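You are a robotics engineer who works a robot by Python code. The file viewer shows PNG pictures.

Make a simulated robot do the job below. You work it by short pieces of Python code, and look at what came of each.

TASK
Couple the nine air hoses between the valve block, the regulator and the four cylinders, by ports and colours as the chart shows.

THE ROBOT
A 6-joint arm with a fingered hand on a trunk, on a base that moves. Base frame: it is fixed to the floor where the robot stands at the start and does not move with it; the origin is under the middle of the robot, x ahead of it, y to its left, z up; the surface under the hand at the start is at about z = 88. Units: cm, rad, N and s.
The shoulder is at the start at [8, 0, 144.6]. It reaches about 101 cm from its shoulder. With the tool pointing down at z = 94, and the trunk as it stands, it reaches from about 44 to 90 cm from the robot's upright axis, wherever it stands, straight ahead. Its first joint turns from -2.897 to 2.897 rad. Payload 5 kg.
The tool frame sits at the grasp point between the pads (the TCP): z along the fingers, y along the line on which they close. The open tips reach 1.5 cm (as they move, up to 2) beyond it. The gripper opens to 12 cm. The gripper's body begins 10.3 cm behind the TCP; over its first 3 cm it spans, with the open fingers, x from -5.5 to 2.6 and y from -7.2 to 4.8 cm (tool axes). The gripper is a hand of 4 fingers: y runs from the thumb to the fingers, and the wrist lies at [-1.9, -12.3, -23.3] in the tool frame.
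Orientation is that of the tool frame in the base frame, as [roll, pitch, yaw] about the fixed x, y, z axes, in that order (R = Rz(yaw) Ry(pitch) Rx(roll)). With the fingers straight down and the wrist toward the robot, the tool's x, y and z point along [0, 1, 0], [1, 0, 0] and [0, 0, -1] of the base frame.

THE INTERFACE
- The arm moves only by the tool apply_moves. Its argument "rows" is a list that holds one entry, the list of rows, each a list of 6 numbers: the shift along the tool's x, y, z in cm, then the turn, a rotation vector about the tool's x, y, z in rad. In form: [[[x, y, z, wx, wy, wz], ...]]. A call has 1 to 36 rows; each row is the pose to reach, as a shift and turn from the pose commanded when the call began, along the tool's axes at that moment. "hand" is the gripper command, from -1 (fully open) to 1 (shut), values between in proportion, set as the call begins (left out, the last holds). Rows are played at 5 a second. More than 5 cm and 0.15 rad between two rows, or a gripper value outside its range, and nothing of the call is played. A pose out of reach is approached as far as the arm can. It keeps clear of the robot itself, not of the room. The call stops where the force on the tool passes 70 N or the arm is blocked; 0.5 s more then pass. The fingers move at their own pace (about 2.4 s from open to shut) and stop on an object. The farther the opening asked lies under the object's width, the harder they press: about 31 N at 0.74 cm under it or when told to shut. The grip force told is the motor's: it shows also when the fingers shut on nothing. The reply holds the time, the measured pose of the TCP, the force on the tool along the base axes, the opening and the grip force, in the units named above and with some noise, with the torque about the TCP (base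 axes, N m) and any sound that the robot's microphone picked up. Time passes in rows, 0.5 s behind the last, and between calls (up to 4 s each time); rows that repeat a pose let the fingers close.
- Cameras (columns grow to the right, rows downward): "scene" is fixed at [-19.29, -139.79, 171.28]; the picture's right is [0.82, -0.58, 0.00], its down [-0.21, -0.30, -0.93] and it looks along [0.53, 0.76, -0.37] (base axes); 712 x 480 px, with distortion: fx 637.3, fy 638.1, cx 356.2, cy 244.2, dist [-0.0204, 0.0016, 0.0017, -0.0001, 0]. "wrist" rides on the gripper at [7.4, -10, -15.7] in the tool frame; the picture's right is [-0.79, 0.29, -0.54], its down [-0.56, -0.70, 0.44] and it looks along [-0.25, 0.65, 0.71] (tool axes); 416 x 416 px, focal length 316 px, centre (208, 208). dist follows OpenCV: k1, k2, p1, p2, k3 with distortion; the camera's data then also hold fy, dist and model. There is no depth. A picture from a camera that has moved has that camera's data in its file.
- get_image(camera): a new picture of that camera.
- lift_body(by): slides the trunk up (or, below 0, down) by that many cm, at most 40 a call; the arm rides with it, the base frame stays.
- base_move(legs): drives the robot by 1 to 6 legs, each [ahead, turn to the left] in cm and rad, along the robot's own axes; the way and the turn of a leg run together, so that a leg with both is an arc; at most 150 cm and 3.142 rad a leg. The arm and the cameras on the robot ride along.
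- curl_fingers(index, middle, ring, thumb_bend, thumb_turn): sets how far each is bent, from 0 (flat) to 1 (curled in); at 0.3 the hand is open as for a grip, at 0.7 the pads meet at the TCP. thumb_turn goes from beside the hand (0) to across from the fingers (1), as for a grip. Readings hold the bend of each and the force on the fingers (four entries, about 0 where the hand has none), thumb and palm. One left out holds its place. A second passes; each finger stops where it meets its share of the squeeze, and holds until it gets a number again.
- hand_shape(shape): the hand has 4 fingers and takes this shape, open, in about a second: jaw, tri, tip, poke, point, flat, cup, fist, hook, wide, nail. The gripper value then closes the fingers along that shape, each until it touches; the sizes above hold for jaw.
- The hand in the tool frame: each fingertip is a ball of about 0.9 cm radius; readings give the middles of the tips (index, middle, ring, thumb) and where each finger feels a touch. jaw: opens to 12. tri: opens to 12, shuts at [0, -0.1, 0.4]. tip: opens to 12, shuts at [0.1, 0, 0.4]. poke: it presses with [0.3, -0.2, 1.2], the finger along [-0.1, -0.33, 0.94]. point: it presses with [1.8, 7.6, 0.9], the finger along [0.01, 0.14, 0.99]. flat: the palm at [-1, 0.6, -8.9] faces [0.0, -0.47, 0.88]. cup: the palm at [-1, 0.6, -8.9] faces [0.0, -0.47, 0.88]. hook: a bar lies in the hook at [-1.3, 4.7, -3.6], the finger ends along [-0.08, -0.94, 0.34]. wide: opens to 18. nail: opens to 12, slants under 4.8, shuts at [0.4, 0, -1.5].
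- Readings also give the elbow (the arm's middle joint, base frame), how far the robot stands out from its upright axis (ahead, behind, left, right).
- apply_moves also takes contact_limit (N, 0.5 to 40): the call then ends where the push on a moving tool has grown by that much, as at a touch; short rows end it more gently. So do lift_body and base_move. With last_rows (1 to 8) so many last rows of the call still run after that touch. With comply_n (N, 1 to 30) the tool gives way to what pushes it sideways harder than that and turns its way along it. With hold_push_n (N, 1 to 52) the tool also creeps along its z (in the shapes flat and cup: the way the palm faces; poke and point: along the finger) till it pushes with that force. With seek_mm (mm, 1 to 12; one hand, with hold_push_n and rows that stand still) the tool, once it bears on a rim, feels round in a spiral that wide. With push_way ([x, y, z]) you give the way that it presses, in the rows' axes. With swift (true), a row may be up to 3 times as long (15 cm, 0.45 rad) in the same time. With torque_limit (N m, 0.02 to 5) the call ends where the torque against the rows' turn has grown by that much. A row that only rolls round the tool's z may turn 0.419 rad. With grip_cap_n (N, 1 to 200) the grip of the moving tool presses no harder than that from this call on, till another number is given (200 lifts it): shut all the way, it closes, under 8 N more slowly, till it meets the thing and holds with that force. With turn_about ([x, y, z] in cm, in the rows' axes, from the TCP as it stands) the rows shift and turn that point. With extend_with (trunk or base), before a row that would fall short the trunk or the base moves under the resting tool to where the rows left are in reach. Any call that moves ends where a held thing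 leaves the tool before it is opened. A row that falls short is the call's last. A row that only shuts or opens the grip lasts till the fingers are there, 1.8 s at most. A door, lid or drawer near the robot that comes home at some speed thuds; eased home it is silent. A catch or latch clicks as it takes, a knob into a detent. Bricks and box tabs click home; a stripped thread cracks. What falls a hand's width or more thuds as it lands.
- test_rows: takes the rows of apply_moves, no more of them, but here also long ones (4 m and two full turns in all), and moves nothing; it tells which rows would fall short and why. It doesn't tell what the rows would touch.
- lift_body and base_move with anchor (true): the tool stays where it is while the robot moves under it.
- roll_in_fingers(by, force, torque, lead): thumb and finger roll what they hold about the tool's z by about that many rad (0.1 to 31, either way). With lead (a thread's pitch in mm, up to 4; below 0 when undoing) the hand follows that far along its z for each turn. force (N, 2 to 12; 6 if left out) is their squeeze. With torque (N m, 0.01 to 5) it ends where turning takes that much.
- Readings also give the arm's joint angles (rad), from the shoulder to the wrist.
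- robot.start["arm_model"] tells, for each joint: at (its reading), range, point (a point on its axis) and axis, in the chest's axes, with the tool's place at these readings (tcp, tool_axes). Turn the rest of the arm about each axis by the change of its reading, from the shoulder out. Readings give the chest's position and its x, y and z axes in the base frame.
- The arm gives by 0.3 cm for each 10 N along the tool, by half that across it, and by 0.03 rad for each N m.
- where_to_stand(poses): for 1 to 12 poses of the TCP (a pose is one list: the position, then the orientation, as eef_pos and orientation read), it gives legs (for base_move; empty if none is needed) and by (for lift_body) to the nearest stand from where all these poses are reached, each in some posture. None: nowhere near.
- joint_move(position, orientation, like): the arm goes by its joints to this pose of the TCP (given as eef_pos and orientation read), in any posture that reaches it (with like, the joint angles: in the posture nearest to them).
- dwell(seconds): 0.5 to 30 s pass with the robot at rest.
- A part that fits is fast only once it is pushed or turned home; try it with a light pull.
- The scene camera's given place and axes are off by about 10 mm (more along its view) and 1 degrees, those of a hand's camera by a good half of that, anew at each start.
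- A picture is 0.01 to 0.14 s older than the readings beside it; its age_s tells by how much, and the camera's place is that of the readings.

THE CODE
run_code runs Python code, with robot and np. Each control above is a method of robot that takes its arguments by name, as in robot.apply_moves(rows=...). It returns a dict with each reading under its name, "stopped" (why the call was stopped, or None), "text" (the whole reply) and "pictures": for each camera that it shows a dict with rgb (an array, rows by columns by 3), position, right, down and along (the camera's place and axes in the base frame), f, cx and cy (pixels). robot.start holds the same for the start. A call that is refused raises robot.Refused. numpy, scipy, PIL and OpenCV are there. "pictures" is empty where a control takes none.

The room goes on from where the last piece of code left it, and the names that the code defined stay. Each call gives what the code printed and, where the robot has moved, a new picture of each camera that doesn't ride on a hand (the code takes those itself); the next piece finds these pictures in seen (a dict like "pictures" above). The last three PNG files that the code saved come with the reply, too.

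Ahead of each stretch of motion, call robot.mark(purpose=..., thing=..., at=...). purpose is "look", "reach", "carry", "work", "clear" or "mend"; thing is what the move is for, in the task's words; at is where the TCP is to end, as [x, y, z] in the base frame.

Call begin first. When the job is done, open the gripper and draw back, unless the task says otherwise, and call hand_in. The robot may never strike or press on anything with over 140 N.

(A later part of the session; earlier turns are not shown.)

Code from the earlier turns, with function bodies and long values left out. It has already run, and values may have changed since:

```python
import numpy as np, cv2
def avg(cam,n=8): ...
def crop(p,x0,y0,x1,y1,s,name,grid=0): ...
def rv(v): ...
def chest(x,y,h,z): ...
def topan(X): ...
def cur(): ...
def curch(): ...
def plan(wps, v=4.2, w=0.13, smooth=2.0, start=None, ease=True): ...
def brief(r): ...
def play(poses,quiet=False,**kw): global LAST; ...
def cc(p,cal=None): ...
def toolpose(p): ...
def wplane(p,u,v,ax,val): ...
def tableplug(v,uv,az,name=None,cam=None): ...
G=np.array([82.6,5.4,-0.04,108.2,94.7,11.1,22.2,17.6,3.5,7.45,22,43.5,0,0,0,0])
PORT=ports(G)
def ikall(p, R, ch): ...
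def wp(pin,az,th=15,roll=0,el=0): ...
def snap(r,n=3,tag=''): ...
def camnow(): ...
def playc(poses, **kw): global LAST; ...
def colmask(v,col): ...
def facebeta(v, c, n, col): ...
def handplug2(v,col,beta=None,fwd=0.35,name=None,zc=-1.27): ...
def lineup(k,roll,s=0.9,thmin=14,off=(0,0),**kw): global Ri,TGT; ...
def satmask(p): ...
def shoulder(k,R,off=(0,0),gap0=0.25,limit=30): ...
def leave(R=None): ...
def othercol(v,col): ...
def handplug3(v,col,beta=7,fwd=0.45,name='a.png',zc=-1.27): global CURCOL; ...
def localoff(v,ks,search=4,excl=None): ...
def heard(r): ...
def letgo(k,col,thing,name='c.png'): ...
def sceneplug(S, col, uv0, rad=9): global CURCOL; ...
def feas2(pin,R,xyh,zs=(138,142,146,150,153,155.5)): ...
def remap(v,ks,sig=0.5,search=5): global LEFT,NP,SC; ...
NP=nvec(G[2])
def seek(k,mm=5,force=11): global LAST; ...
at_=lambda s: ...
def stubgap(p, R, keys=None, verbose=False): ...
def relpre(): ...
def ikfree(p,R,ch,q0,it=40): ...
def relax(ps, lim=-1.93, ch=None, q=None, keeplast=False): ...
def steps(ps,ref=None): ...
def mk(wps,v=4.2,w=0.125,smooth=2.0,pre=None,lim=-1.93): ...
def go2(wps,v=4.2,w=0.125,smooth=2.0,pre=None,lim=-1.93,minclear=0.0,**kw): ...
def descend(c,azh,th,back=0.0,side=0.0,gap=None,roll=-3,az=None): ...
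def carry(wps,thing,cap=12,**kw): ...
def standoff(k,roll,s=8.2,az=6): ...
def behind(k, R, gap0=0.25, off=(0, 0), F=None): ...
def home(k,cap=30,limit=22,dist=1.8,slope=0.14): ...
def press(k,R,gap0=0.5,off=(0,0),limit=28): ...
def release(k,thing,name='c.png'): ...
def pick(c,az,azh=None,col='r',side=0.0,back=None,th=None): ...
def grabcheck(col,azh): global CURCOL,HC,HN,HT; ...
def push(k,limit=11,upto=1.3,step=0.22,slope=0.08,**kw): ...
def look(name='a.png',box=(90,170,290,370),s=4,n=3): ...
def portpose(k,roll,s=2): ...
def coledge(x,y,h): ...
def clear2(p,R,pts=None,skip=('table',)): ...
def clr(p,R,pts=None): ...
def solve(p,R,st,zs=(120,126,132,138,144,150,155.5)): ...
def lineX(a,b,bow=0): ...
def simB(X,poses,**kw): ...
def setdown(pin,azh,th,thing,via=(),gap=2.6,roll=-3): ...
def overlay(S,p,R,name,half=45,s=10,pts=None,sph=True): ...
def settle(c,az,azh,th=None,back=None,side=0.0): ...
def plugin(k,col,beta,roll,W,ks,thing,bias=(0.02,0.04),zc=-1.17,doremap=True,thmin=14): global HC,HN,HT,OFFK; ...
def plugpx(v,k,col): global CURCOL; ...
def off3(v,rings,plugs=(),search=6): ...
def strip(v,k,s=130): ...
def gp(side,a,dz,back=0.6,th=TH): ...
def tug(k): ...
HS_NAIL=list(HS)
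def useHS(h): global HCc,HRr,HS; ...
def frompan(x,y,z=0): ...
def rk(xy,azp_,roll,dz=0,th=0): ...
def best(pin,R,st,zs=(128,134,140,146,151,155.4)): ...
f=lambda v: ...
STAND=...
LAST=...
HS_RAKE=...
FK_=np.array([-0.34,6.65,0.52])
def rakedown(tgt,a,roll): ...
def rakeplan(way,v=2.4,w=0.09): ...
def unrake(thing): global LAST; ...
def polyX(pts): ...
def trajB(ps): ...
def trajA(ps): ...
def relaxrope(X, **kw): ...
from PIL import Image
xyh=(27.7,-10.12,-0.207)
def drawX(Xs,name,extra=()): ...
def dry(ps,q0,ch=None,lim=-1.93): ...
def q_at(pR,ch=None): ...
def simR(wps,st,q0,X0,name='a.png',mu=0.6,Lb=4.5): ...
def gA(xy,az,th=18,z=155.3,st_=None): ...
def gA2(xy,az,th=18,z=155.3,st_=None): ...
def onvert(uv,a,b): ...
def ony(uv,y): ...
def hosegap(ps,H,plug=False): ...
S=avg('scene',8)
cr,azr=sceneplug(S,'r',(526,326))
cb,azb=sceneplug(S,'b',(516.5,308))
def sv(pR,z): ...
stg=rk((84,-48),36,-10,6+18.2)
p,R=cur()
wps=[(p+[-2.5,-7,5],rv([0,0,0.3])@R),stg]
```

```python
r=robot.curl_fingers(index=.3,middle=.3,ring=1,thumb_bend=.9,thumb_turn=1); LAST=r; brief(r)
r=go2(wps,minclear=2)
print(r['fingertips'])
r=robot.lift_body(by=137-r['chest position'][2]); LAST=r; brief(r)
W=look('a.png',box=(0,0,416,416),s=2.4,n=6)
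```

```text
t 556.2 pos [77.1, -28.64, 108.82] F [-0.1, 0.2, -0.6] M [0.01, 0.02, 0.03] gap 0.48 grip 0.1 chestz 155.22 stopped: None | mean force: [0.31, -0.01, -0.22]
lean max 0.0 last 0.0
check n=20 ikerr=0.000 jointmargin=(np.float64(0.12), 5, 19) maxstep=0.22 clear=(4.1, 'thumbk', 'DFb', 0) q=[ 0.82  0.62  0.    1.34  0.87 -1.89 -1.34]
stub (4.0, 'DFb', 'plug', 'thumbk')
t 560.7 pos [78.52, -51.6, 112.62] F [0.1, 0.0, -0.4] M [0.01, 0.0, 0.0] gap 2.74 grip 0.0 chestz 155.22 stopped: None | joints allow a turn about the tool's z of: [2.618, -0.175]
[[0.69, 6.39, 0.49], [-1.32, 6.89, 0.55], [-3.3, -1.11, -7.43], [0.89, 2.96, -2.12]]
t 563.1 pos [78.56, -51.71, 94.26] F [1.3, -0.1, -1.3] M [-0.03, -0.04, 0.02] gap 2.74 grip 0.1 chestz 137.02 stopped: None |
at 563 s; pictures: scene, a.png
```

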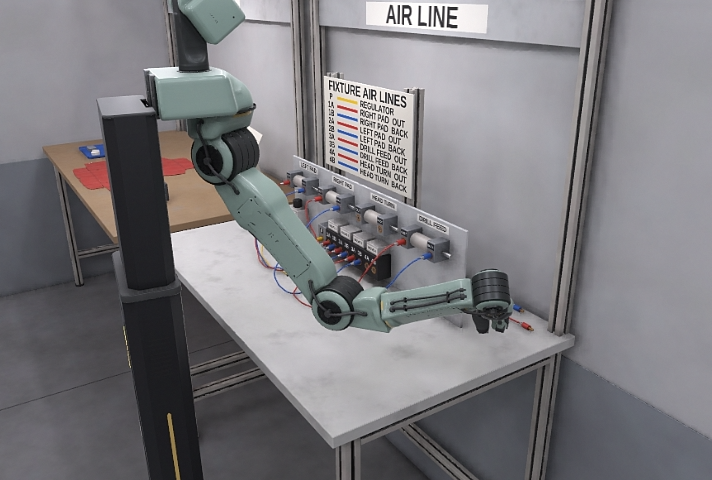

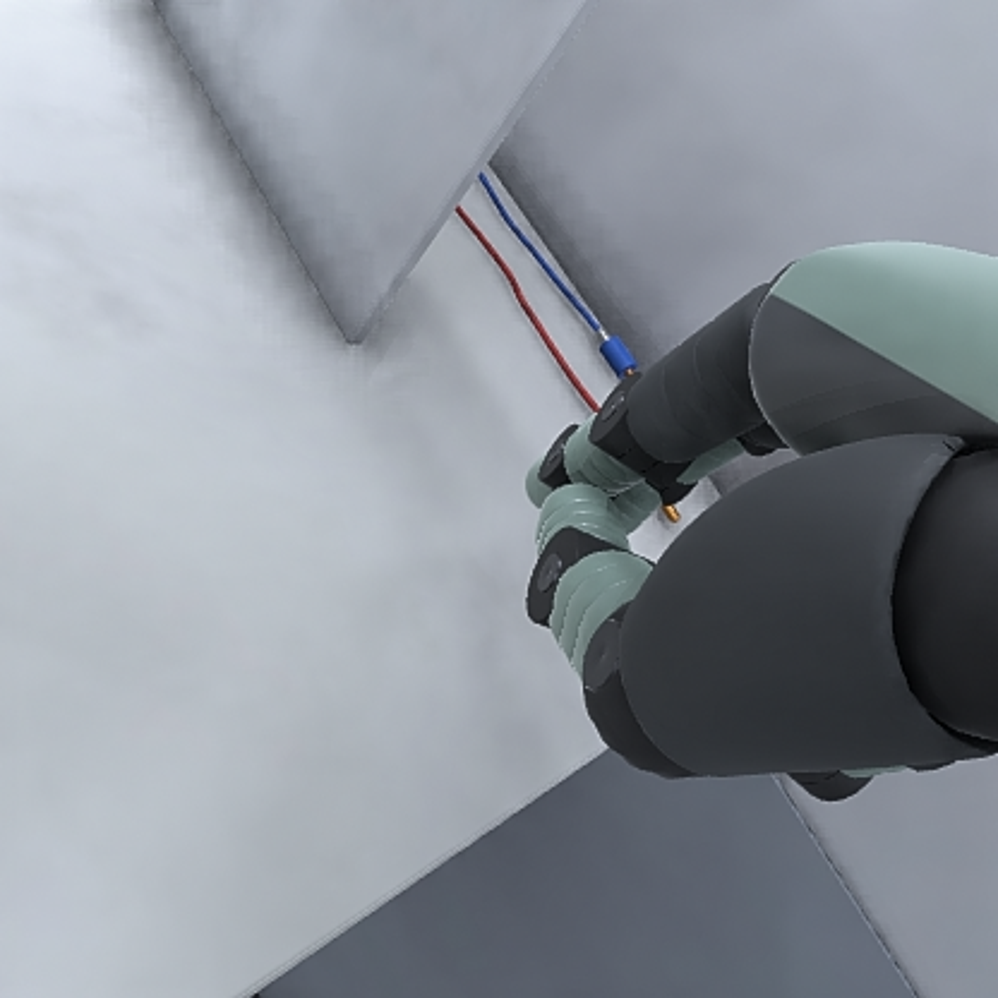

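```python
cam=cc(W)
f=lambda u,v,z:topan(wplane(cam,u/2.4-0.29,v/2.4-0.29,2,z))[0].round(2)
print('panel corner',f(350,343,88),f(360,343,88))
print('red hose',f(596,409,88.25),f(560,360,88.25),f(520,295,88.25),'nipple',f(674,516,88.77))
print('blue hose',f(596,328,88.45),f(560,285,88.25),f(520,237,88.25))
CURCOL='b'; cbw,azbw=tableplug(W,(618/2.4,356/2.4),-92,'b.png'); print(topan(cbw))
print('table back edge',f(492,168,88),f(565,268,88),f(636,362,88))
Image.fromarray(np.clip(W['rgb'][50:240,170:320],0,255).astype(np.uint8)).resize((750,950),Image.BICUBIC).save('a.png')
```

```text
panel corner [  5.13 -41.13  88.  ] [  5.67 -41.11  88.  ]
red hose [ 19.26 -45.54  88.25] [ 18.96 -42.12  88.25] [ 19.29 -37.31  88.25] nipple [ 18.85 -52.76  88.77]
blue hose [ 24.64 -39.69  88.45] [ 24.35 -35.98  88.25] [ 23.54 -31.99  88.25]
plug [105.47 -38.03  88.77] az -92.4 err 0.097
[[ 24.26 -42.19  88.77]]
table back edge [ 26.59 -24.6   88.  ] [ 26.98 -33.93  88.  ] [ 27.62 -41.98  88.  ]
at 563 s; pictures: b.png, a.png
```

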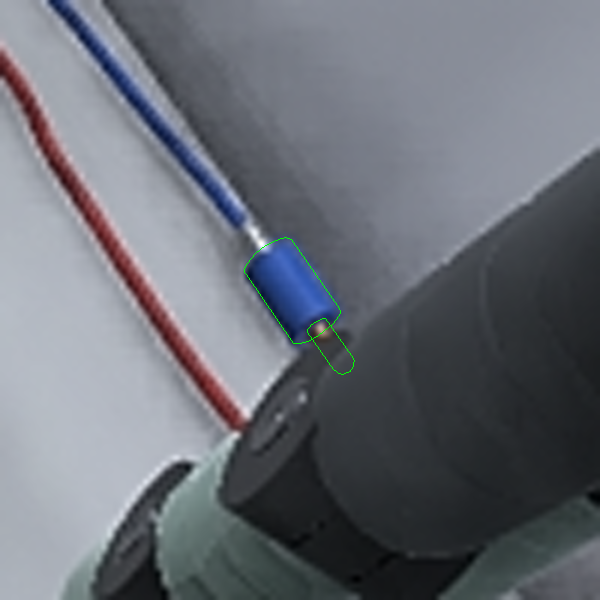

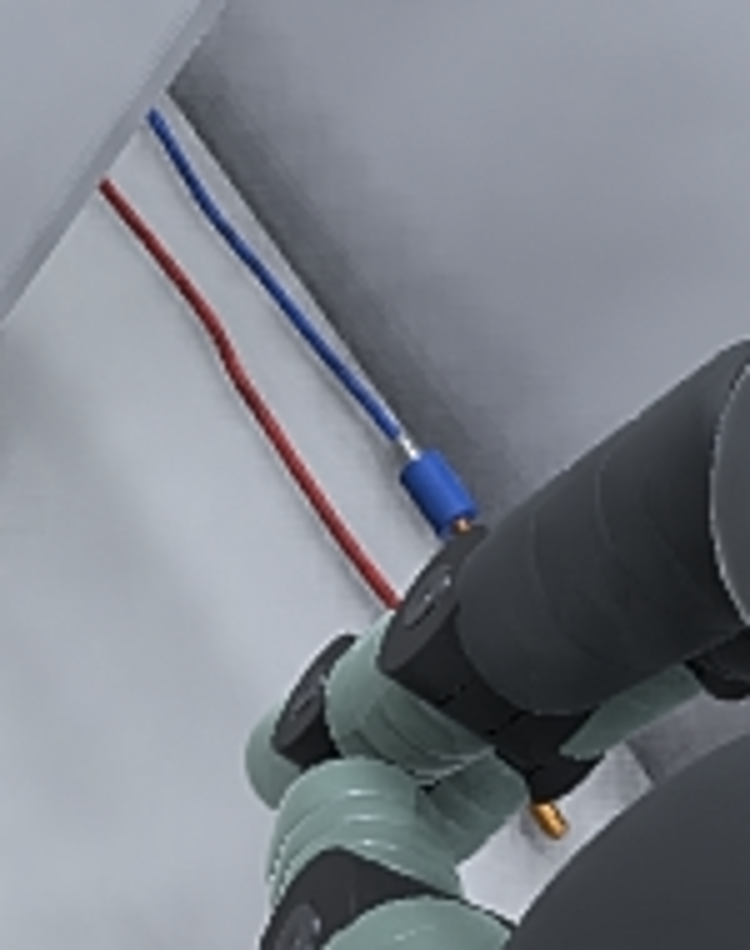

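```python
tgt=frompan(19.0,-47.2); A_,RO=41,-7
print(sv(rk(tgt,A_,RO),137))
wps=[rk(frompan(13,-49),39,-8,4),rk(tgt,A_,RO,2)]
robot.mark(purpose="reach",thing="red hose for 4A, behind the panel",at=list(wps[-1][0]))
ps,ok,worst=mk(wps,v=3.5); assert ok and worst[0]>1.0
r=play(ps)
W=look('a.png',box=(140,80,340,280),s=5,n=6); tp,tR=toolpose(W); print(topan(tp+tR@FK_))
```

```text
(0.5, 0.71, (3.2, 'ring0', 'post'), 113.7)
lean max 0.0 last 0.0
check n=7 ikerr=0.000 jointmargin=(np.float64(0.14), 5, 0) maxstep=0.13 clear=(2.0, 'indexT', 'table', 6) q=[ 0.55  0.86  0.    0.79  0.76 -1.56 -1.45]
stub (18.4, 'DFb', 'plug', 'palm2')
t 565.0 pos [94.63, -46.69, 90.7] F [-0.1, -0.9, -0.3] M [0.02, 0.05, -0.02] gap 2.74 grip 0.0 chestz 137.16 stopped: None | joints allow a turn about the tool's z of: [3.142, -0.175]
[[ 18.84 -47.23  91.03]]
at 565 s; pictures: scene, a.png
```

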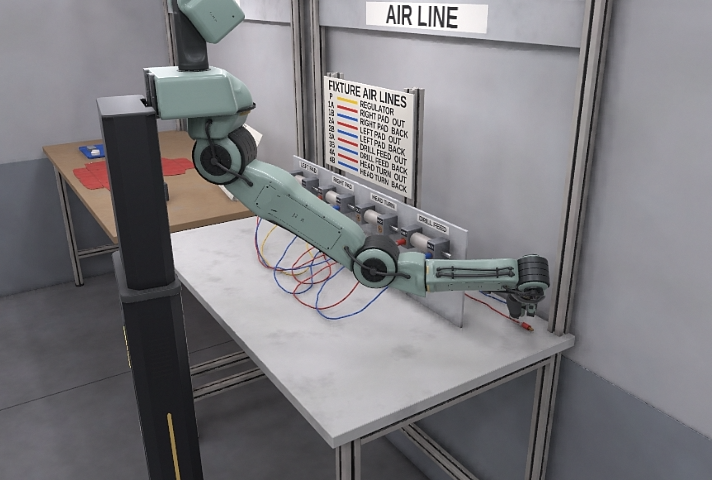

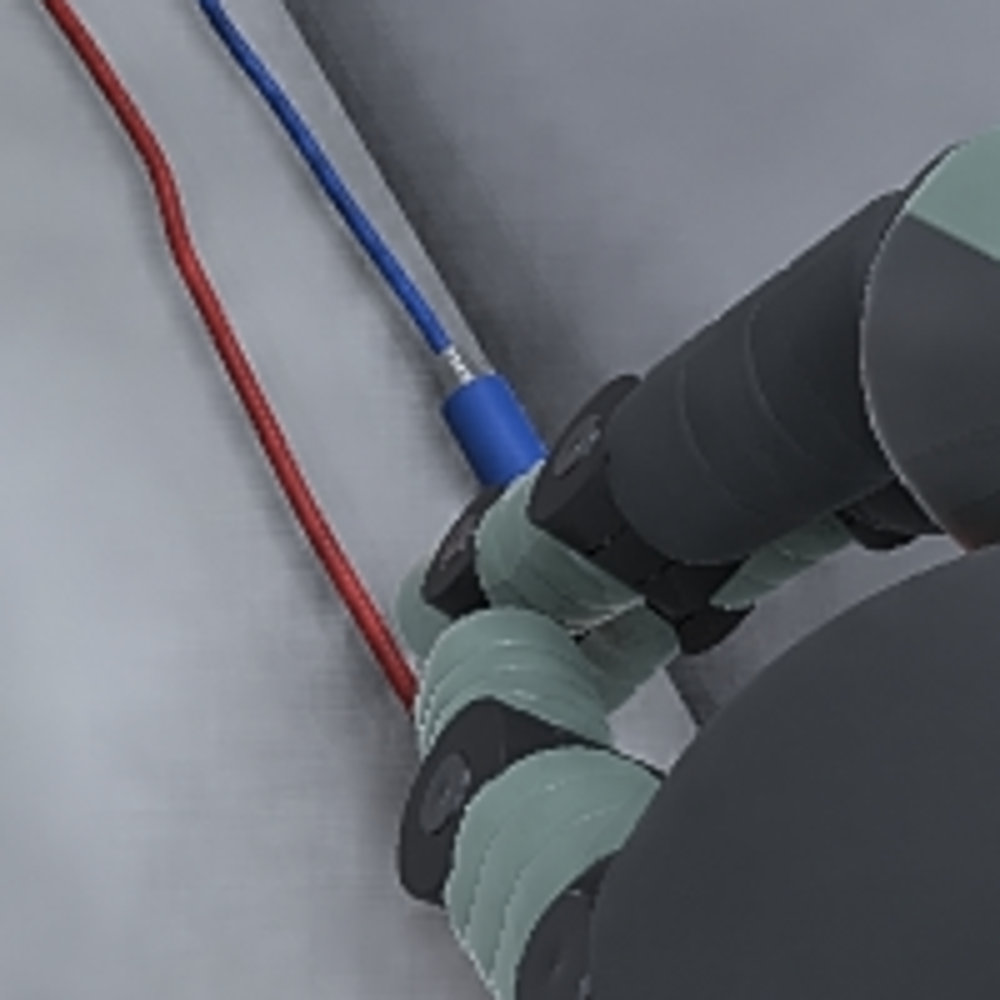

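```python
cam=cc(W)
f=lambda u,v,z:topan(wplane(cam,140+u/5-0.4,80+v/5-0.4,2,z))[0].round(2)
for z in(88.22,88.5): print(z,'red',f(408,692,z),f(340,570,z),f(250,400,z),f(175,225,z),'blue',f(440,342,z),f(350,210,z))
print('back edge',f(290,10,88),f(400,205,88),f(490,360,88),'blue sleeve back',f(470,390,88.77))
t=np.array(LAST['fingertips']); print(topan(tp+t[:2]@tR.T))
```

```text
88.22 red [ 19.36 -46.7   88.22] [ 19.23 -44.37  88.22] [ 19.14 -40.92  88.22] [ 19.48 -36.99  88.22] blue [ 25.11 -39.29  88.22] [ 24.61 -35.9   88.22]
88.5 red [ 19.03 -46.82  88.5 ] [ 18.9  -44.54  88.5 ] [ 18.82 -41.15  88.5 ] [ 19.15 -37.29  88.5 ] blue [ 24.68 -39.55  88.5 ] [ 24.19 -36.22  88.5 ]
back edge [ 26.79 -29.39  88.  ] [ 26.72 -35.25  88.  ] [ 26.76 -39.48  88.  ] blue sleeve back [ 24.35 -40.95  88.77]
[[ 17.94 -46.66  91.03]
 [ 19.69 -47.78  91.03]]
at 565 s; pictures: none, as the robot has not moved
```

```python
robot.mark(purpose="work",thing="red hose for 4A, raked from behind the panel",at=list(rk(frompan(-14,-49.3),12,-11)[0]))
r=rakedown(frompan(18.97,-47.2),A_,RO)
ps,ok=rakeplan([(frompan(12,-49),38,-9),(frompan(4,-49.5),31,-10),(frompan(-4,-50),21,-12),(frompan(-14,-49.3),12,-13)]); print(ok)
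S=avg('scene',4); crop(S,460,270,580,350,8,'b.png')
W=look('a.png',box=(140,80,340,280),s=4,n=2)
```

```text
t 567.0 pos [94.84, -47.03, 88.53] F [1.0, -0.9, 1.0] M [0.02, -0.06, -0.04] gap 2.76 grip 0.1 chestz 137.16 stopped: stopped in row 7: the force on the tool changed by as much as was asked; the commanded pose now lies on the row's line, as far along as the tool got | touch: [-, [-0.98, 7.08, 1.41], -, -] ; joints allow a turn about the tool's z of: [3.142, -0.175] ; stopped in row 7: the force on the tool changed by as much as was asked; the commanded pose now lies on the row's line, as far along as the tool got
fork [ 18.99 -47.38  88.82] [0.2, 0.7, 0.1, 0.1, 0.0, 0.0] [[0.79, 6.41, 0.42], [-1.49, 6.97, 0.47]]
check n=16 ikerr=0.000 jointmargin=(np.float64(0.16), 5, 15) maxstep=0.12 clear=(-0.1, 'indexT', 'table', 0) q=[ 1.15  0.07  0.    1.94  0.92 -1.84 -1.22]
(4.2, 'ring0', 'post', np.float64(112.4)) 96.8
every row is in reach
fingertips at the last pose, as now bent (base frame): [[66.6, -42.3, 88.8], [67.4, -44.3, 89.0], [58.5, -48.2, 94.8], [62.7, -4
True
at 568 s; pictures: scene, b.png, a.png
```

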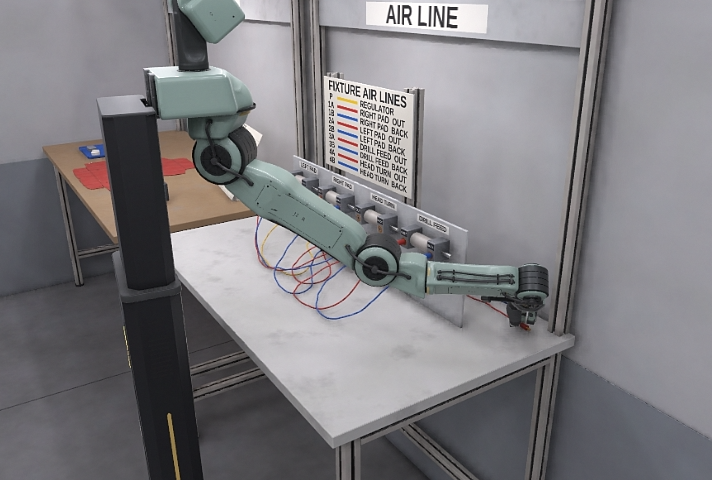

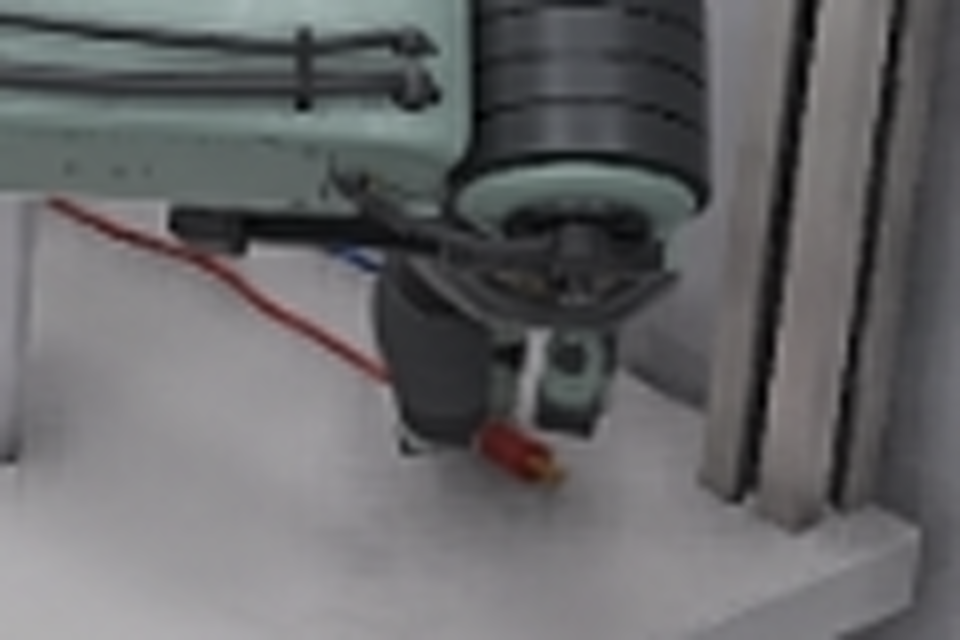

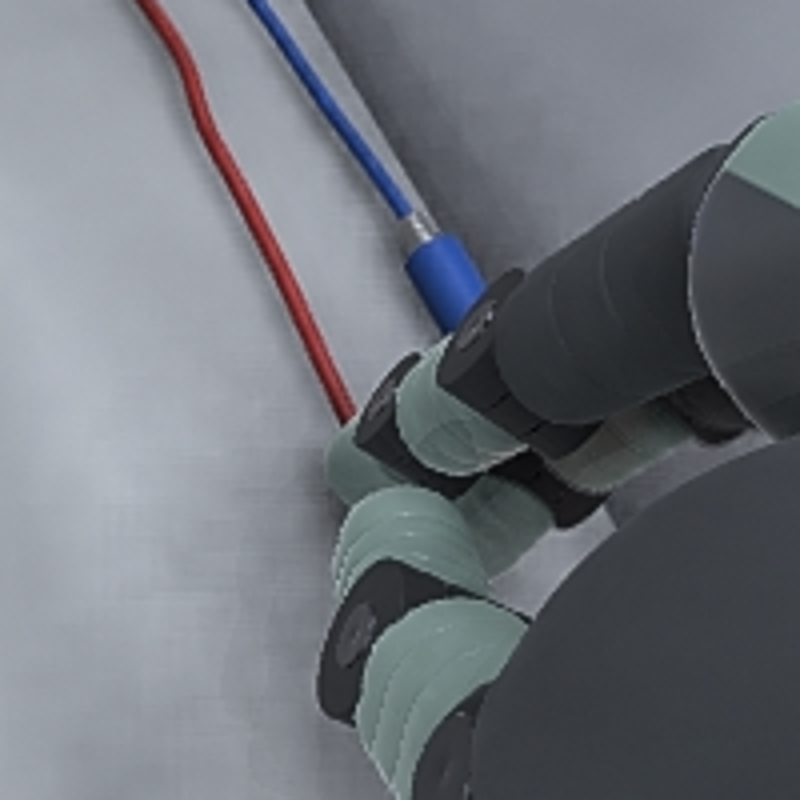

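```python
r=play(ps,hold_push_n=2.5,push_way=(cur()[1].T@[0,0,-1.]).tolist()); print(r['finger forces'])
S=avg('scene',4); crop(S,330,250,580,410,4,'b.png')
W=look('a.png',box=(0,0,416,416),s=2,n=2)
```

```text
t 572.1 pos [60.54, -44.56, 87.56] F [2.0, -1.4, 7.5] M [0.09, -0.52, -0.13] gap 2.84 grip 5.2 chestz 137.17 stopped: None | touch: [[0.92, 6.3, 1.02], [-0.99, 7.08, 1.28], -, -] ; joints allow a turn about the tool's z of: [2.443, -0.349]
[4.2, 6.0, 0.0, 0.0, 0.1, 0.0]
at 572 s; pictures: scene, b.png, a.png
```

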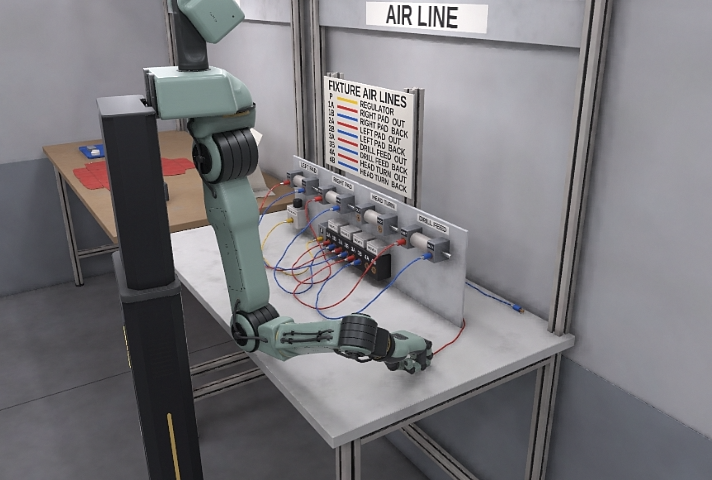

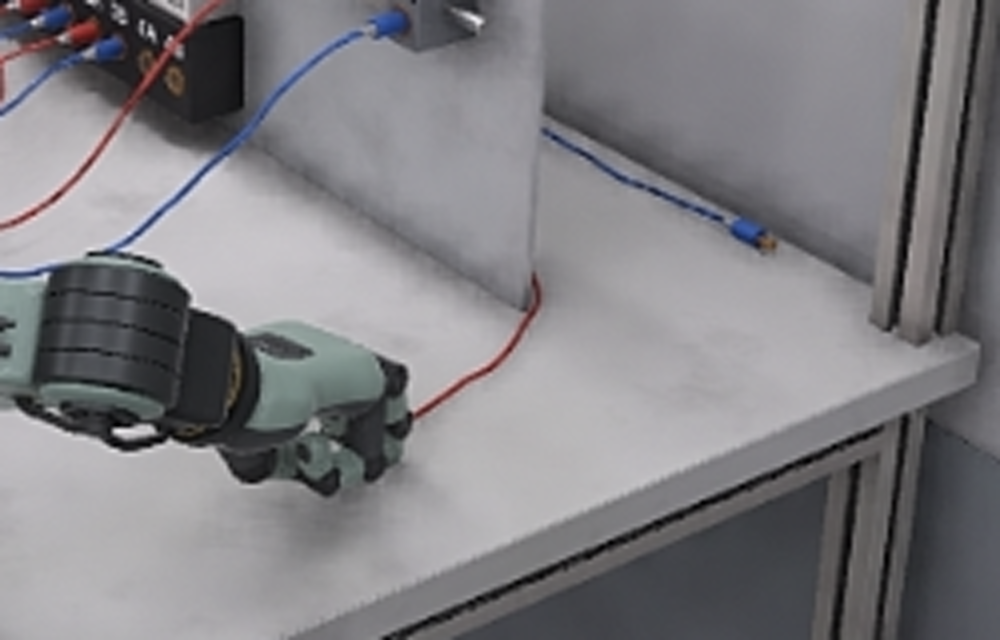

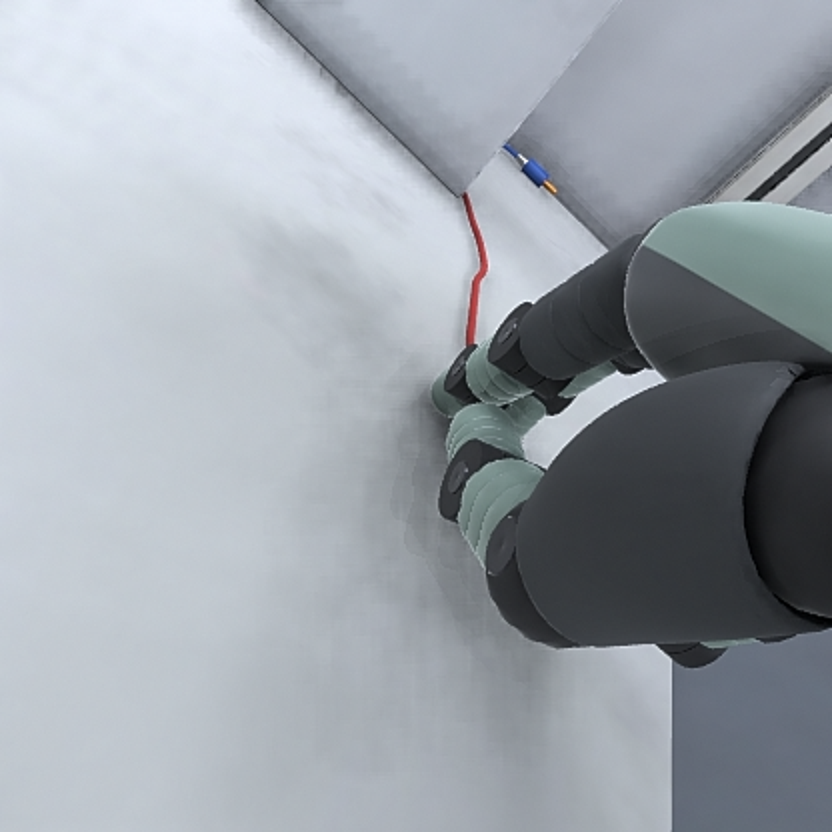

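```python
p,R=cur(); f=R[:,1].copy(); f[2]=0; f/=np.linalg.norm(f)
pre=[(p+0.6*f+[0,0,0.2],R),(p+1.3*f+[0,0,0.7],R),(p+1.9*f+[0,0,1.8],R),(p+2.6*f+[0,0,3.2],R)]
A_,RO=42,-11; print([(a,ro,sv(rk(frompan(24.4,-39.2),a,ro),137.17)) for a in(40,42,45) for ro in(-14,-11,-8)])
wps=[rk(frompan(2,-50),28,-13,4.5),rk(frompan(15,-46),40,-12,4),rk(frompan(23.2,-39.4),A_,RO,2.2)]
ps,ok,worst=mk(wps,v=3.8,pre=pre); ps2,q=dry(ps,np.array(LAST['joint angles']))
print([clr(*x) for x in ps[4:]])
```

```text
[(40, -14, (0.63, 0.73, (1.3, 'midT', 'wall'), 112.2)), (40, -11, (0.61, 0.76, (1.3, 'midT', 'wall'), 112.3)), (40, -8, (0.59, 0.78, (1.2, 'midP', 'wall'), 112.5)), (42, -14, (0.61, 0.64, (1.3, 'midT', 'wall'), 113.6)), (42, -11, (0.61, 0.68, (1.3, 'midT', 'wall'), 113.6)), (42, -8, (0.59, 0.71, (1.1, 'midP', 'wall'), 113.7)), (45, -14, (0.42, 0.46, (1.2, 'midT', 'wall'), 116.7)), (45, -11, (0.49, 0.52, (1.2, 'midT', 'wall'), 116.2)), (45, -8, (0.54, 0.57, (1.1, 'midP', 'wall'), 116.0))]
lean max 0.0 last 0.0
check n=16 ikerr=0.000 jointmargin=(np.float64(0.17), 5, 3) maxstep=0.12 clear=(-0.0, 'indexT', 'table', 0) q=[ 0.44  0.81  0.    0.85  0.82 -1.49 -1.38]
stub (12.3, 'DFb', 'plug', 'cam')
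lean max 0.0 last 0.0
n 16 err 0.0 margin 0.17 colgap 15.0 clr 2.5 elbow z 96.8 q3max 1.99 steps [3.63 0.07]
[(15.4, 'indexP', 'panel'), (12.6, 'indexP', 'panel'), (10.1, 'indexP', 'panel'), (7.9, 'indexP', 'panel'), (6.2, 'indexP', 'panel'), (5.2, 'indexP', 'panel'), (5.2, 'indexP', 'panel'), (6.7, 'indexP', 'panel'), (6.7, 'ring0', 'post'), (5.7, 'palm2', 'post'), (3.4, 'midT', 'wall'), (2.5, 'midT', 'wall')]
at 572 s; pictures: scene
```

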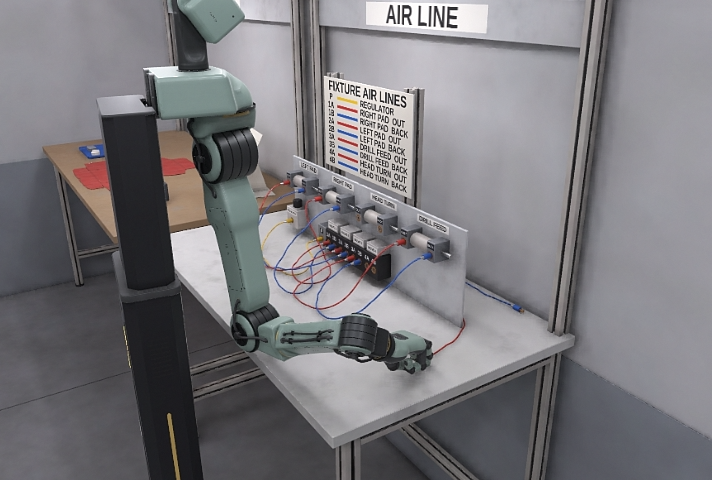

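```python
robot.mark(purpose="reach",thing="blue hose for 4B, behind the panel",at=list(ps[-1][0]))
r=play(ps)
W=look('a.png',box=(140,80,340,280),s=5,n=6); tp,tR=toolpose(W); print(topan(tp+tR@FK_))
S=avg('scene',6); crop(S,330,250,580,410,4,'b.png')
```

```text
t 575.8 pos [99.35, -38.96, 89.15] F [-0.1, 0.4, -0.5] M [0.02, 0.01, 0.02] gap 2.96 grip 0.0 chestz 137.16 stopped: None | joints allow a turn about the tool's z of: [2.967, -0.175]
[[ 23.   -39.09  89.79]]
at 576 s; pictures: scene, a.png, b.png
```

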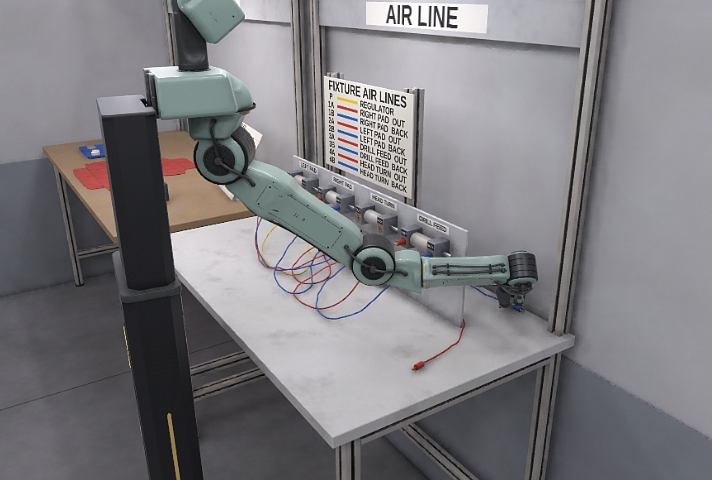

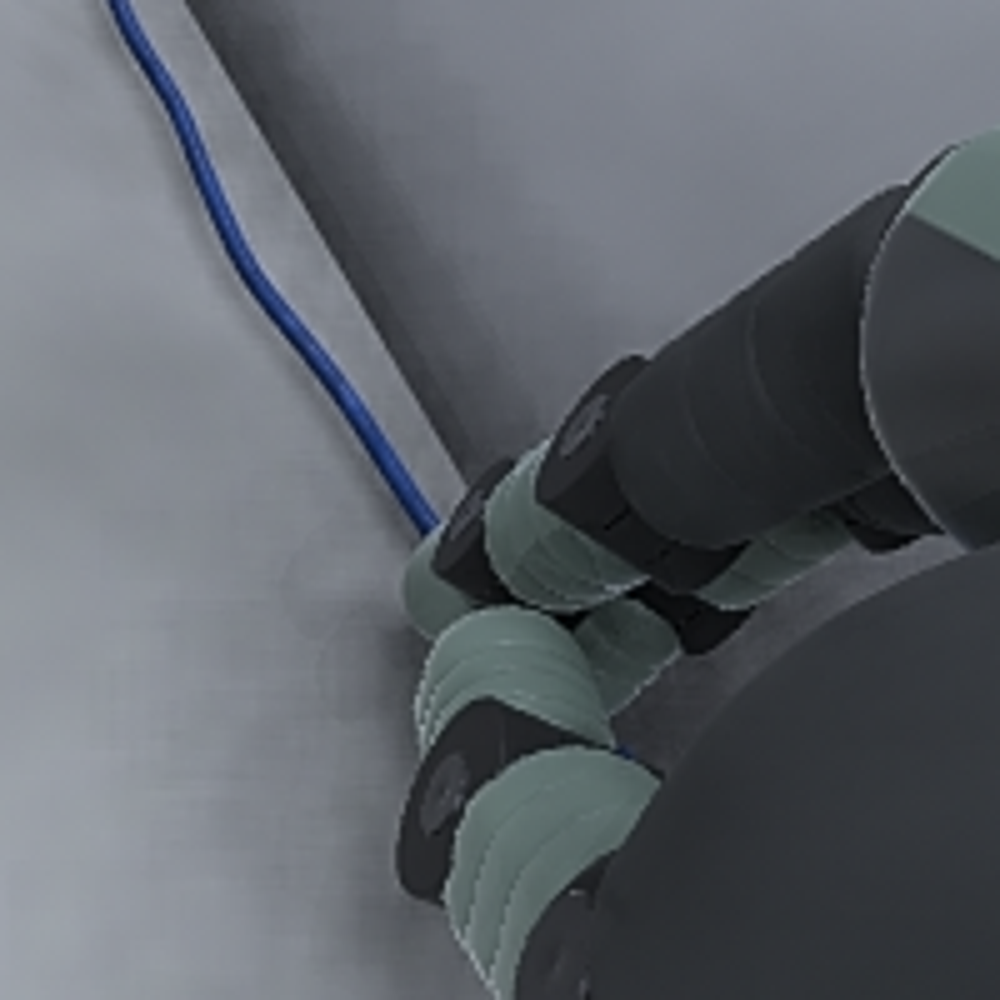

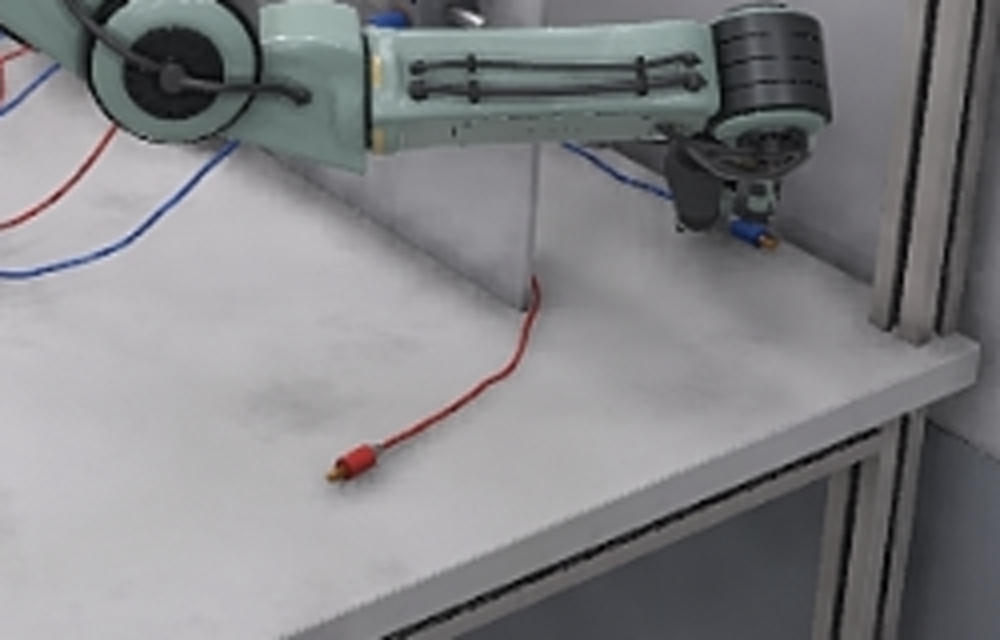

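```python
cam=cc(W)
f=lambda u,v,z:topan(wplane(cam,140+u/5-0.4,80+v/5-0.4,2,z))[0].round(2)
for z in(88.22,88.5): print(z,'blue',f(430,528,z),f(345,395,z),f(240,255,z))
print('back edge',f(190,10,88),f(330,258,88),f(462,478,88))
t=np.array(LAST['fingertips']); print(t[:2],topan(tp+t[:2]@tR.T)); print(ps[-1][0],cur()[0])
```

```text
88.22 blue [ 24.63 -36.07  88.22] [ 24.37 -33.25  88.22] [ 23.67 -30.15  88.22]
88.5 blue [ 24.22 -36.28  88.5 ] [ 23.97 -33.52  88.5 ] [ 23.29 -30.49  88.5 ]
back edge [ 26.58 -22.6   88.  ] [ 26.45 -29.53  88.  ] [ 26.57 -34.78  88.  ]
[[ 0.75  6.69  0.42]
 [-1.43  6.93  0.45]] [[ 22.24 -38.3   89.92]
 [ 23.95 -39.68  89.9 ]]
[ 99.39 -39.37  90.34] [ 99.35 -38.96  89.15]
at 576 s; pictures: none, as the robot has not moved
```

```python
tgt=frompan(24.35,-39.0)
robot.mark(purpose="work",thing="blue hose for 4B, raked from behind the panel",at=list(rk(frompan(-3,-52),24,-11)[0]))
ps=[rk(frompan(23.3,-39.05),A_,RO,1.5),rk(frompan(23.9,-39.0),A_,RO,1.6)]+[rk(tgt,A_,RO,dz) for dz in(1.3,0.8,0.4,0.15,-0.1,-0.35,-0.6)]
r=playc(ps,contact_limit=2.5); tp,tR=camnow(); print('fork',topan(tp+tR@FK_)[0],r['finger forces'],r['fingertips'][:2])
ps,ok=rakeplan([(frompan(21,-43),43,-11),(frompan(14,-48),40,-10),(frompan(5,-50.5),31,-11),(frompan(-2.5,-52),24,-12)]); print(ok)
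W=look('a.png',box=(140,80,340,280),s=4,n=2)
```

```text
t 578.5 pos [100.72, -39.02, 88.08] F [-0.4, 0.2, 0.1] M [0.04, -0.04, 0.0] gap 2.98 grip 0.4 chestz 137.16 stopped: stopped in row 9: the force on the tool changed by as much as was asked; the commanded pose now lies on the row's line, as far along as the tool got | joints allow a turn about the tool's z of: [2.967, -0.175] ; stopped in row 9: the force on the tool changed by as much as was asked; the commanded pose now lies on the row's line, as far along as the tool got
fork [ 24.42 -39.02  88.86] [0.0, 0.2, 0.0, 0.0, 0.0, 0.0] [[0.75, 6.69, 0.42], [-1.43, 6.93, 0.45]]
check n=15 ikerr=0.000 jointmargin=(np.float64(0.23), 5, 13) maxstep=0.09 clear=(-0.0, 'indexT', 'table', 0) q=[ 0.92  0.35  0.    1.57  0.88 -1.78 -1.29]
(2.0, 'midT', 'wall', np.float64(113.3)) 100.2
every row is in reach
fingertips at the last pose, as now bent (base frame): [[77.8, -45.7, 89.0], [78.9, -47.6, 89.0], [71.1, -53.2, 95.1], [74.0, -4
True
at 578 s; pictures: scene, a.png
```

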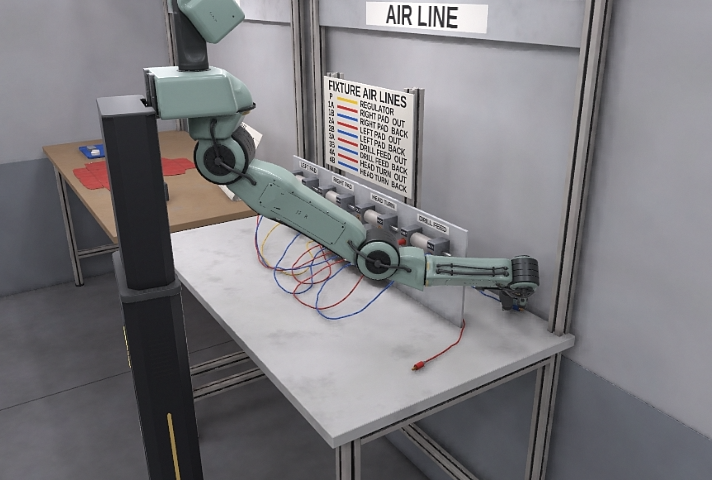

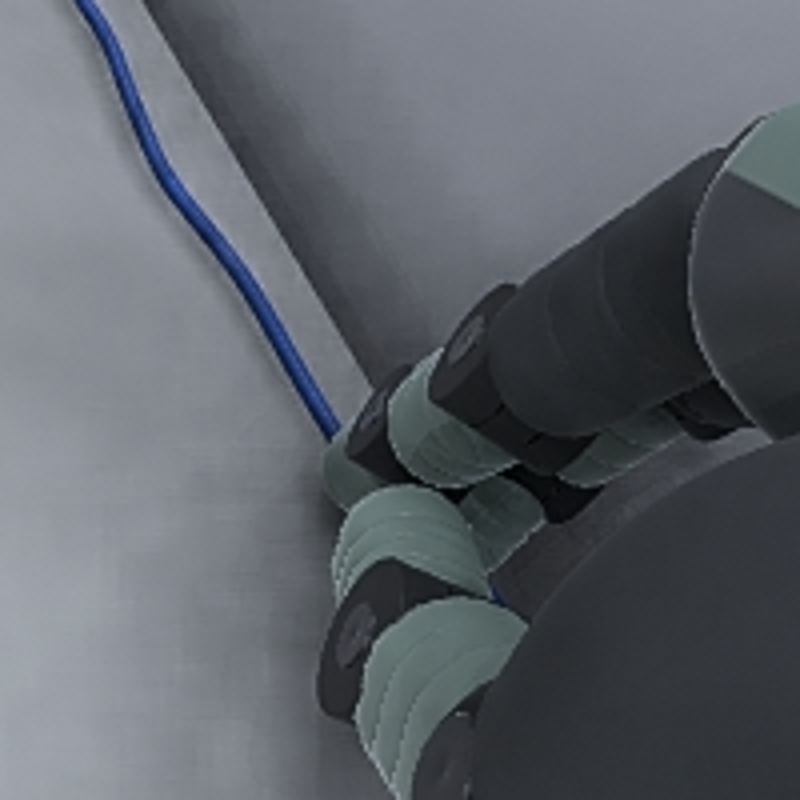

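```python
r=play(ps,hold_push_n=2.5,push_way=(cur()[1].T@[0,0,-1.]).tolist()); print(r['finger forces'])
S=avg('scene',4); crop(S,330,250,580,410,4,'b.png')
W=look('a.png',box=(0,0,416,416),s=2,n=2)
```

```text
t 582.0 pos [72.2, -49.21, 87.96] F [0.7, 0.5, 2.0] M [0.09, -0.16, 0.01] gap 2.99 grip 1.2 chestz 137.16 stopped: None | touch: [-, [-1.0, 6.94, 1.25], -, -] ; joints allow a turn about the tool's z of: [2.793, -0.524]
[0.2, 2.2, 0.0, 0.1, 0.0, 0.1]
at 583 s; pictures: scene, b.png, a.png
```

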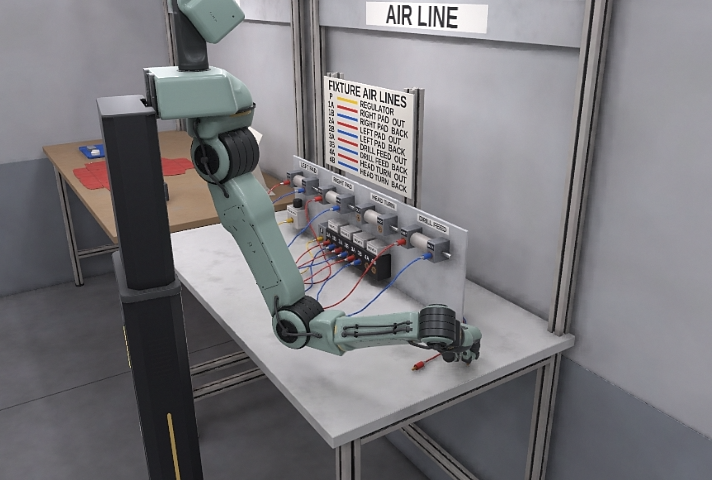

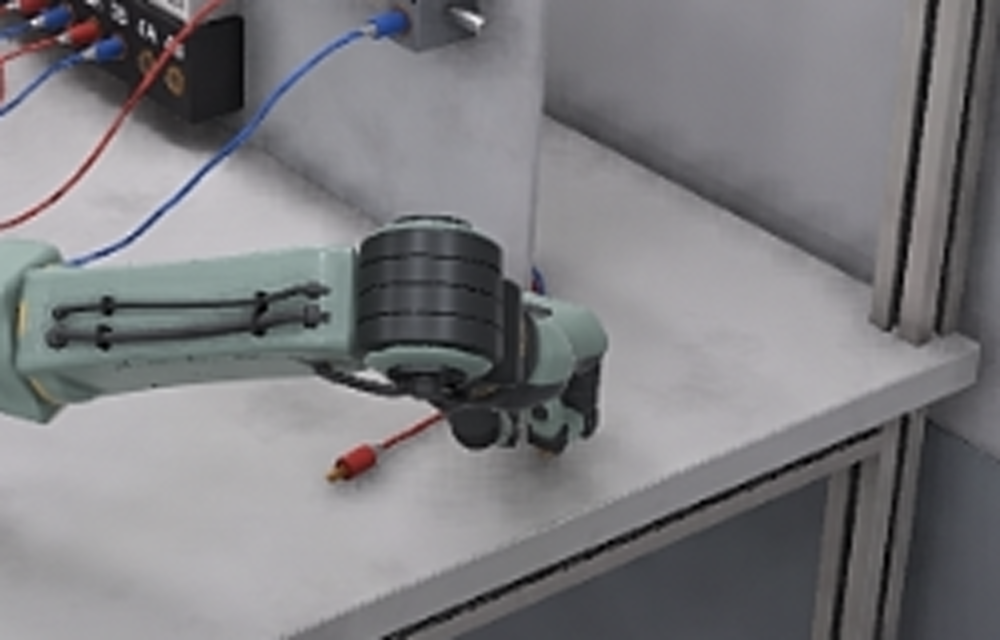

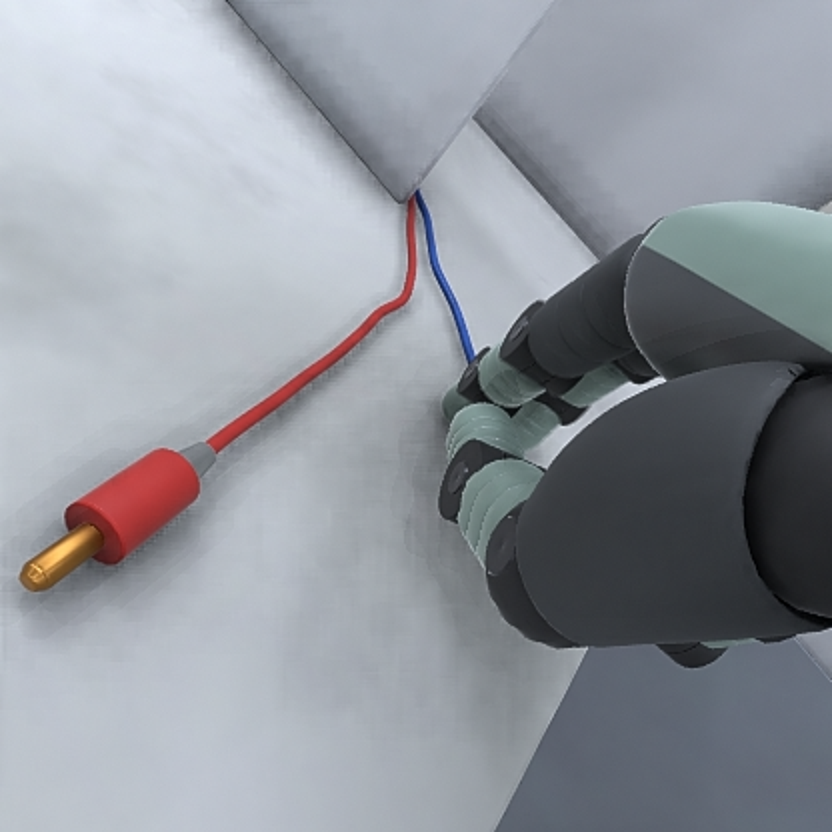

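```python
W=snap(LAST,6,'r4seen'); CURCOL='r'; cr,azr=tableplug(W,(66,253),-168,'a.png')
print(STAND, G)
```

```text
plug [ 65.27 -43.97  88.77] az -170.9 err 0.088
6 [ 83.13   5.21  -0.04 107.1   93.42  11.17  22.48  17.9    3.59   7.49  22.37  43.8   -0.06  -0.     0.03   0.01]
at 583 s; pictures: a.png
```

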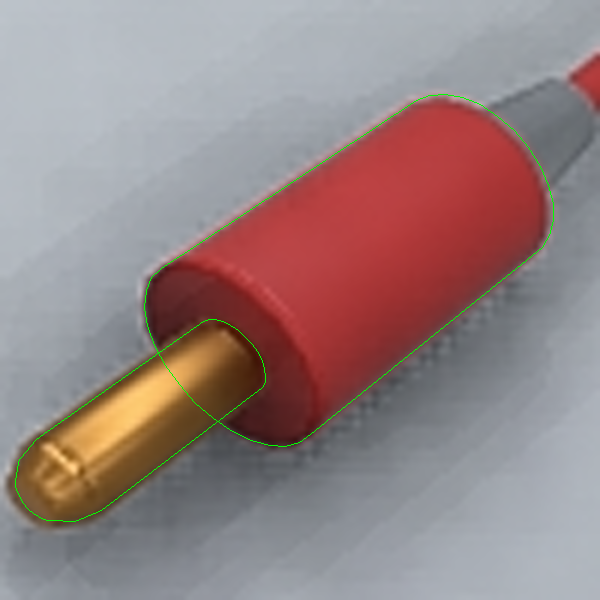

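```python
useHS(HS_NAIL)
def mg(pR,st_,z=155.3):
    b=solve(*pR,st_,zs=(z,)); return None if b is None else b[1]
for d in(0,8,12,16,20):
    st_=(27.7-d*np.cos(-0.207),-10.12-d*np.sin(-0.207),-0.207)
    print(d,np.round(st_,1),
      'low',[mg(wp(PORT[k]-1.5*NP,-2.6,16,33),st_) for k in('4A','4B')],
      'up',[[mg(wp(PORT[k]-s*NP,-2.6,18,ro),st_) for ro in(10,25) for s in(1.5,8)] for k in('HTo','HTb')],
      'B',[mg(wp([65,-44,89],9,0,-3),st_),mg(wp([75.5,-48,89],30,0,-3),st_)],
      'A',[mg(wp([x,y,89],a,18,-3),st_) for x,y,a in((58,-33,-25),(58,-33,0),(62,-35,-30),(68,-41,12),(66,-38,-40),(66,-38,-65))],
      'over',[mg(wp([x,y,z],-15,16,10),st_) for x,y,z in((58,-22,100),(60,-10,102),(66,-15,110))])
useHS(HS_RAKE)
```

```text
0 [ 27.7 -10.1  -0.2] low [0.43, 0.44] up [[None, None, 0.01, None], [0.03, None, 0.06, 0.02]] B [0.51, 0.82] A [-0.21, -0.29, 0.14, 0.3, 0.47, 0.19] over [-0.29, None, None]
8 [19.9 -8.5 -0.2] low [0.49, 0.49] up [[0.06, None, 0.1, 0.03], [0.12, 0.05, 0.13, 0.07]] B [0.78, 0.92] A [0.29, -0.02, 0.56, 0.67, 0.47, 0.24] over [0.03, 0.0, None]
12 [16.  -7.7 -0.2] low [0.53, 0.53] up [[0.13, 0.03, 0.16, 0.07], [0.17, 0.1, 0.18, 0.11]] B [0.89, 0.75] A [0.56, 0.22, 0.56, 0.78, 0.49, 0.28] over [0.28, 0.03, None]
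16 [12.  -6.8 -0.2] low [0.59, 0.59] up [[0.19, 0.09, 0.22, 0.12], [0.23, 0.15, 0.23, 0.15]] B [0.9, 0.54] A [0.6, 0.48, 0.57, 0.89, 0.52, 0.36] over [0.28, 0.06, None]
20 [ 8.1 -6.  -0.2] low [0.67, 0.66] up [[0.27, 0.15, 0.29, 0.18], [0.3, 0.2, 0.3, 0.2]] B [0.81, 0.19] A [0.61, 0.68, 0.59, 0.92, 0.57, None] over [0.29, 0.09, 0.0]
at 583 s; pictures: none, as the robot has not moved
```

```python
r=unrake("blue hose for 4B")
robot.mark(purpose="reach",thing="red hose for 4A",at=[65.3,-44,92])
r=robot.base_move(legs=[[-16,0]]); LAST=r; brief(r); STAND=7
ch=curch(); xyh=(ch[0][0],ch[0][1],float(np.arctan2(ch[1][1,0],ch[1][0,0]))); print(ch[0],xyh,chest(*xyh,155.3)[0])
W=look('a.png',box=(0,0,416,416),s=2,n=6)
S=avg('scene',6); crop(S,330,250,580,410,4,'b.png')
```

```text
lean max 0.0 last 0.0
t 584.4 pos [73.61, -48.09, 90.66] F [0.1, -0.4, 0.6] M [0.01, 0.01, 0.0] gap 3.03 grip 0.1 chestz 137.16 stopped: None | joints allow a turn about the tool's z of: [2.618, -0.349]
[0.0, 0.0, 0.0, 0.0, 0.0, 0.0]
t 587.1 pos [73.6, -48.14, 108.86] F [0.3, 0.4, -0.1] M [0.0, 0.01, 0.01] gap 3.0 grip 0.0 chestz 155.46 stopped: None | 
t 588.0 pos [73.59, -48.1, 108.96] F [-0.8, 0.5, 0.7] M [0.03, -0.03, -0.01] gap 10.86 grip 0.1 chestz 155.46 stopped: None | 
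[[-0.02, 6.77, 0.3], [-1.21, -0.42, -5.47], [-3.32, -0.77, -6.52], [0.06, -6.84, 0.31]]
t 589.7 pos [58.23, -44.93, 108.75] F [0.3, -1.1, -0.6] M [0.01, 0.01, 0.04] gap 11.5 grip 0.1 chestz 155.32 stopped: None | 
[ 12.49  -6.88 155.32] (np.float64(12.49), np.float64(-6.88), -0.2049263058945787) [ 12.49  -6.88 155.3 ]
at 590 s; pictures: scene, a.png, b.png
```

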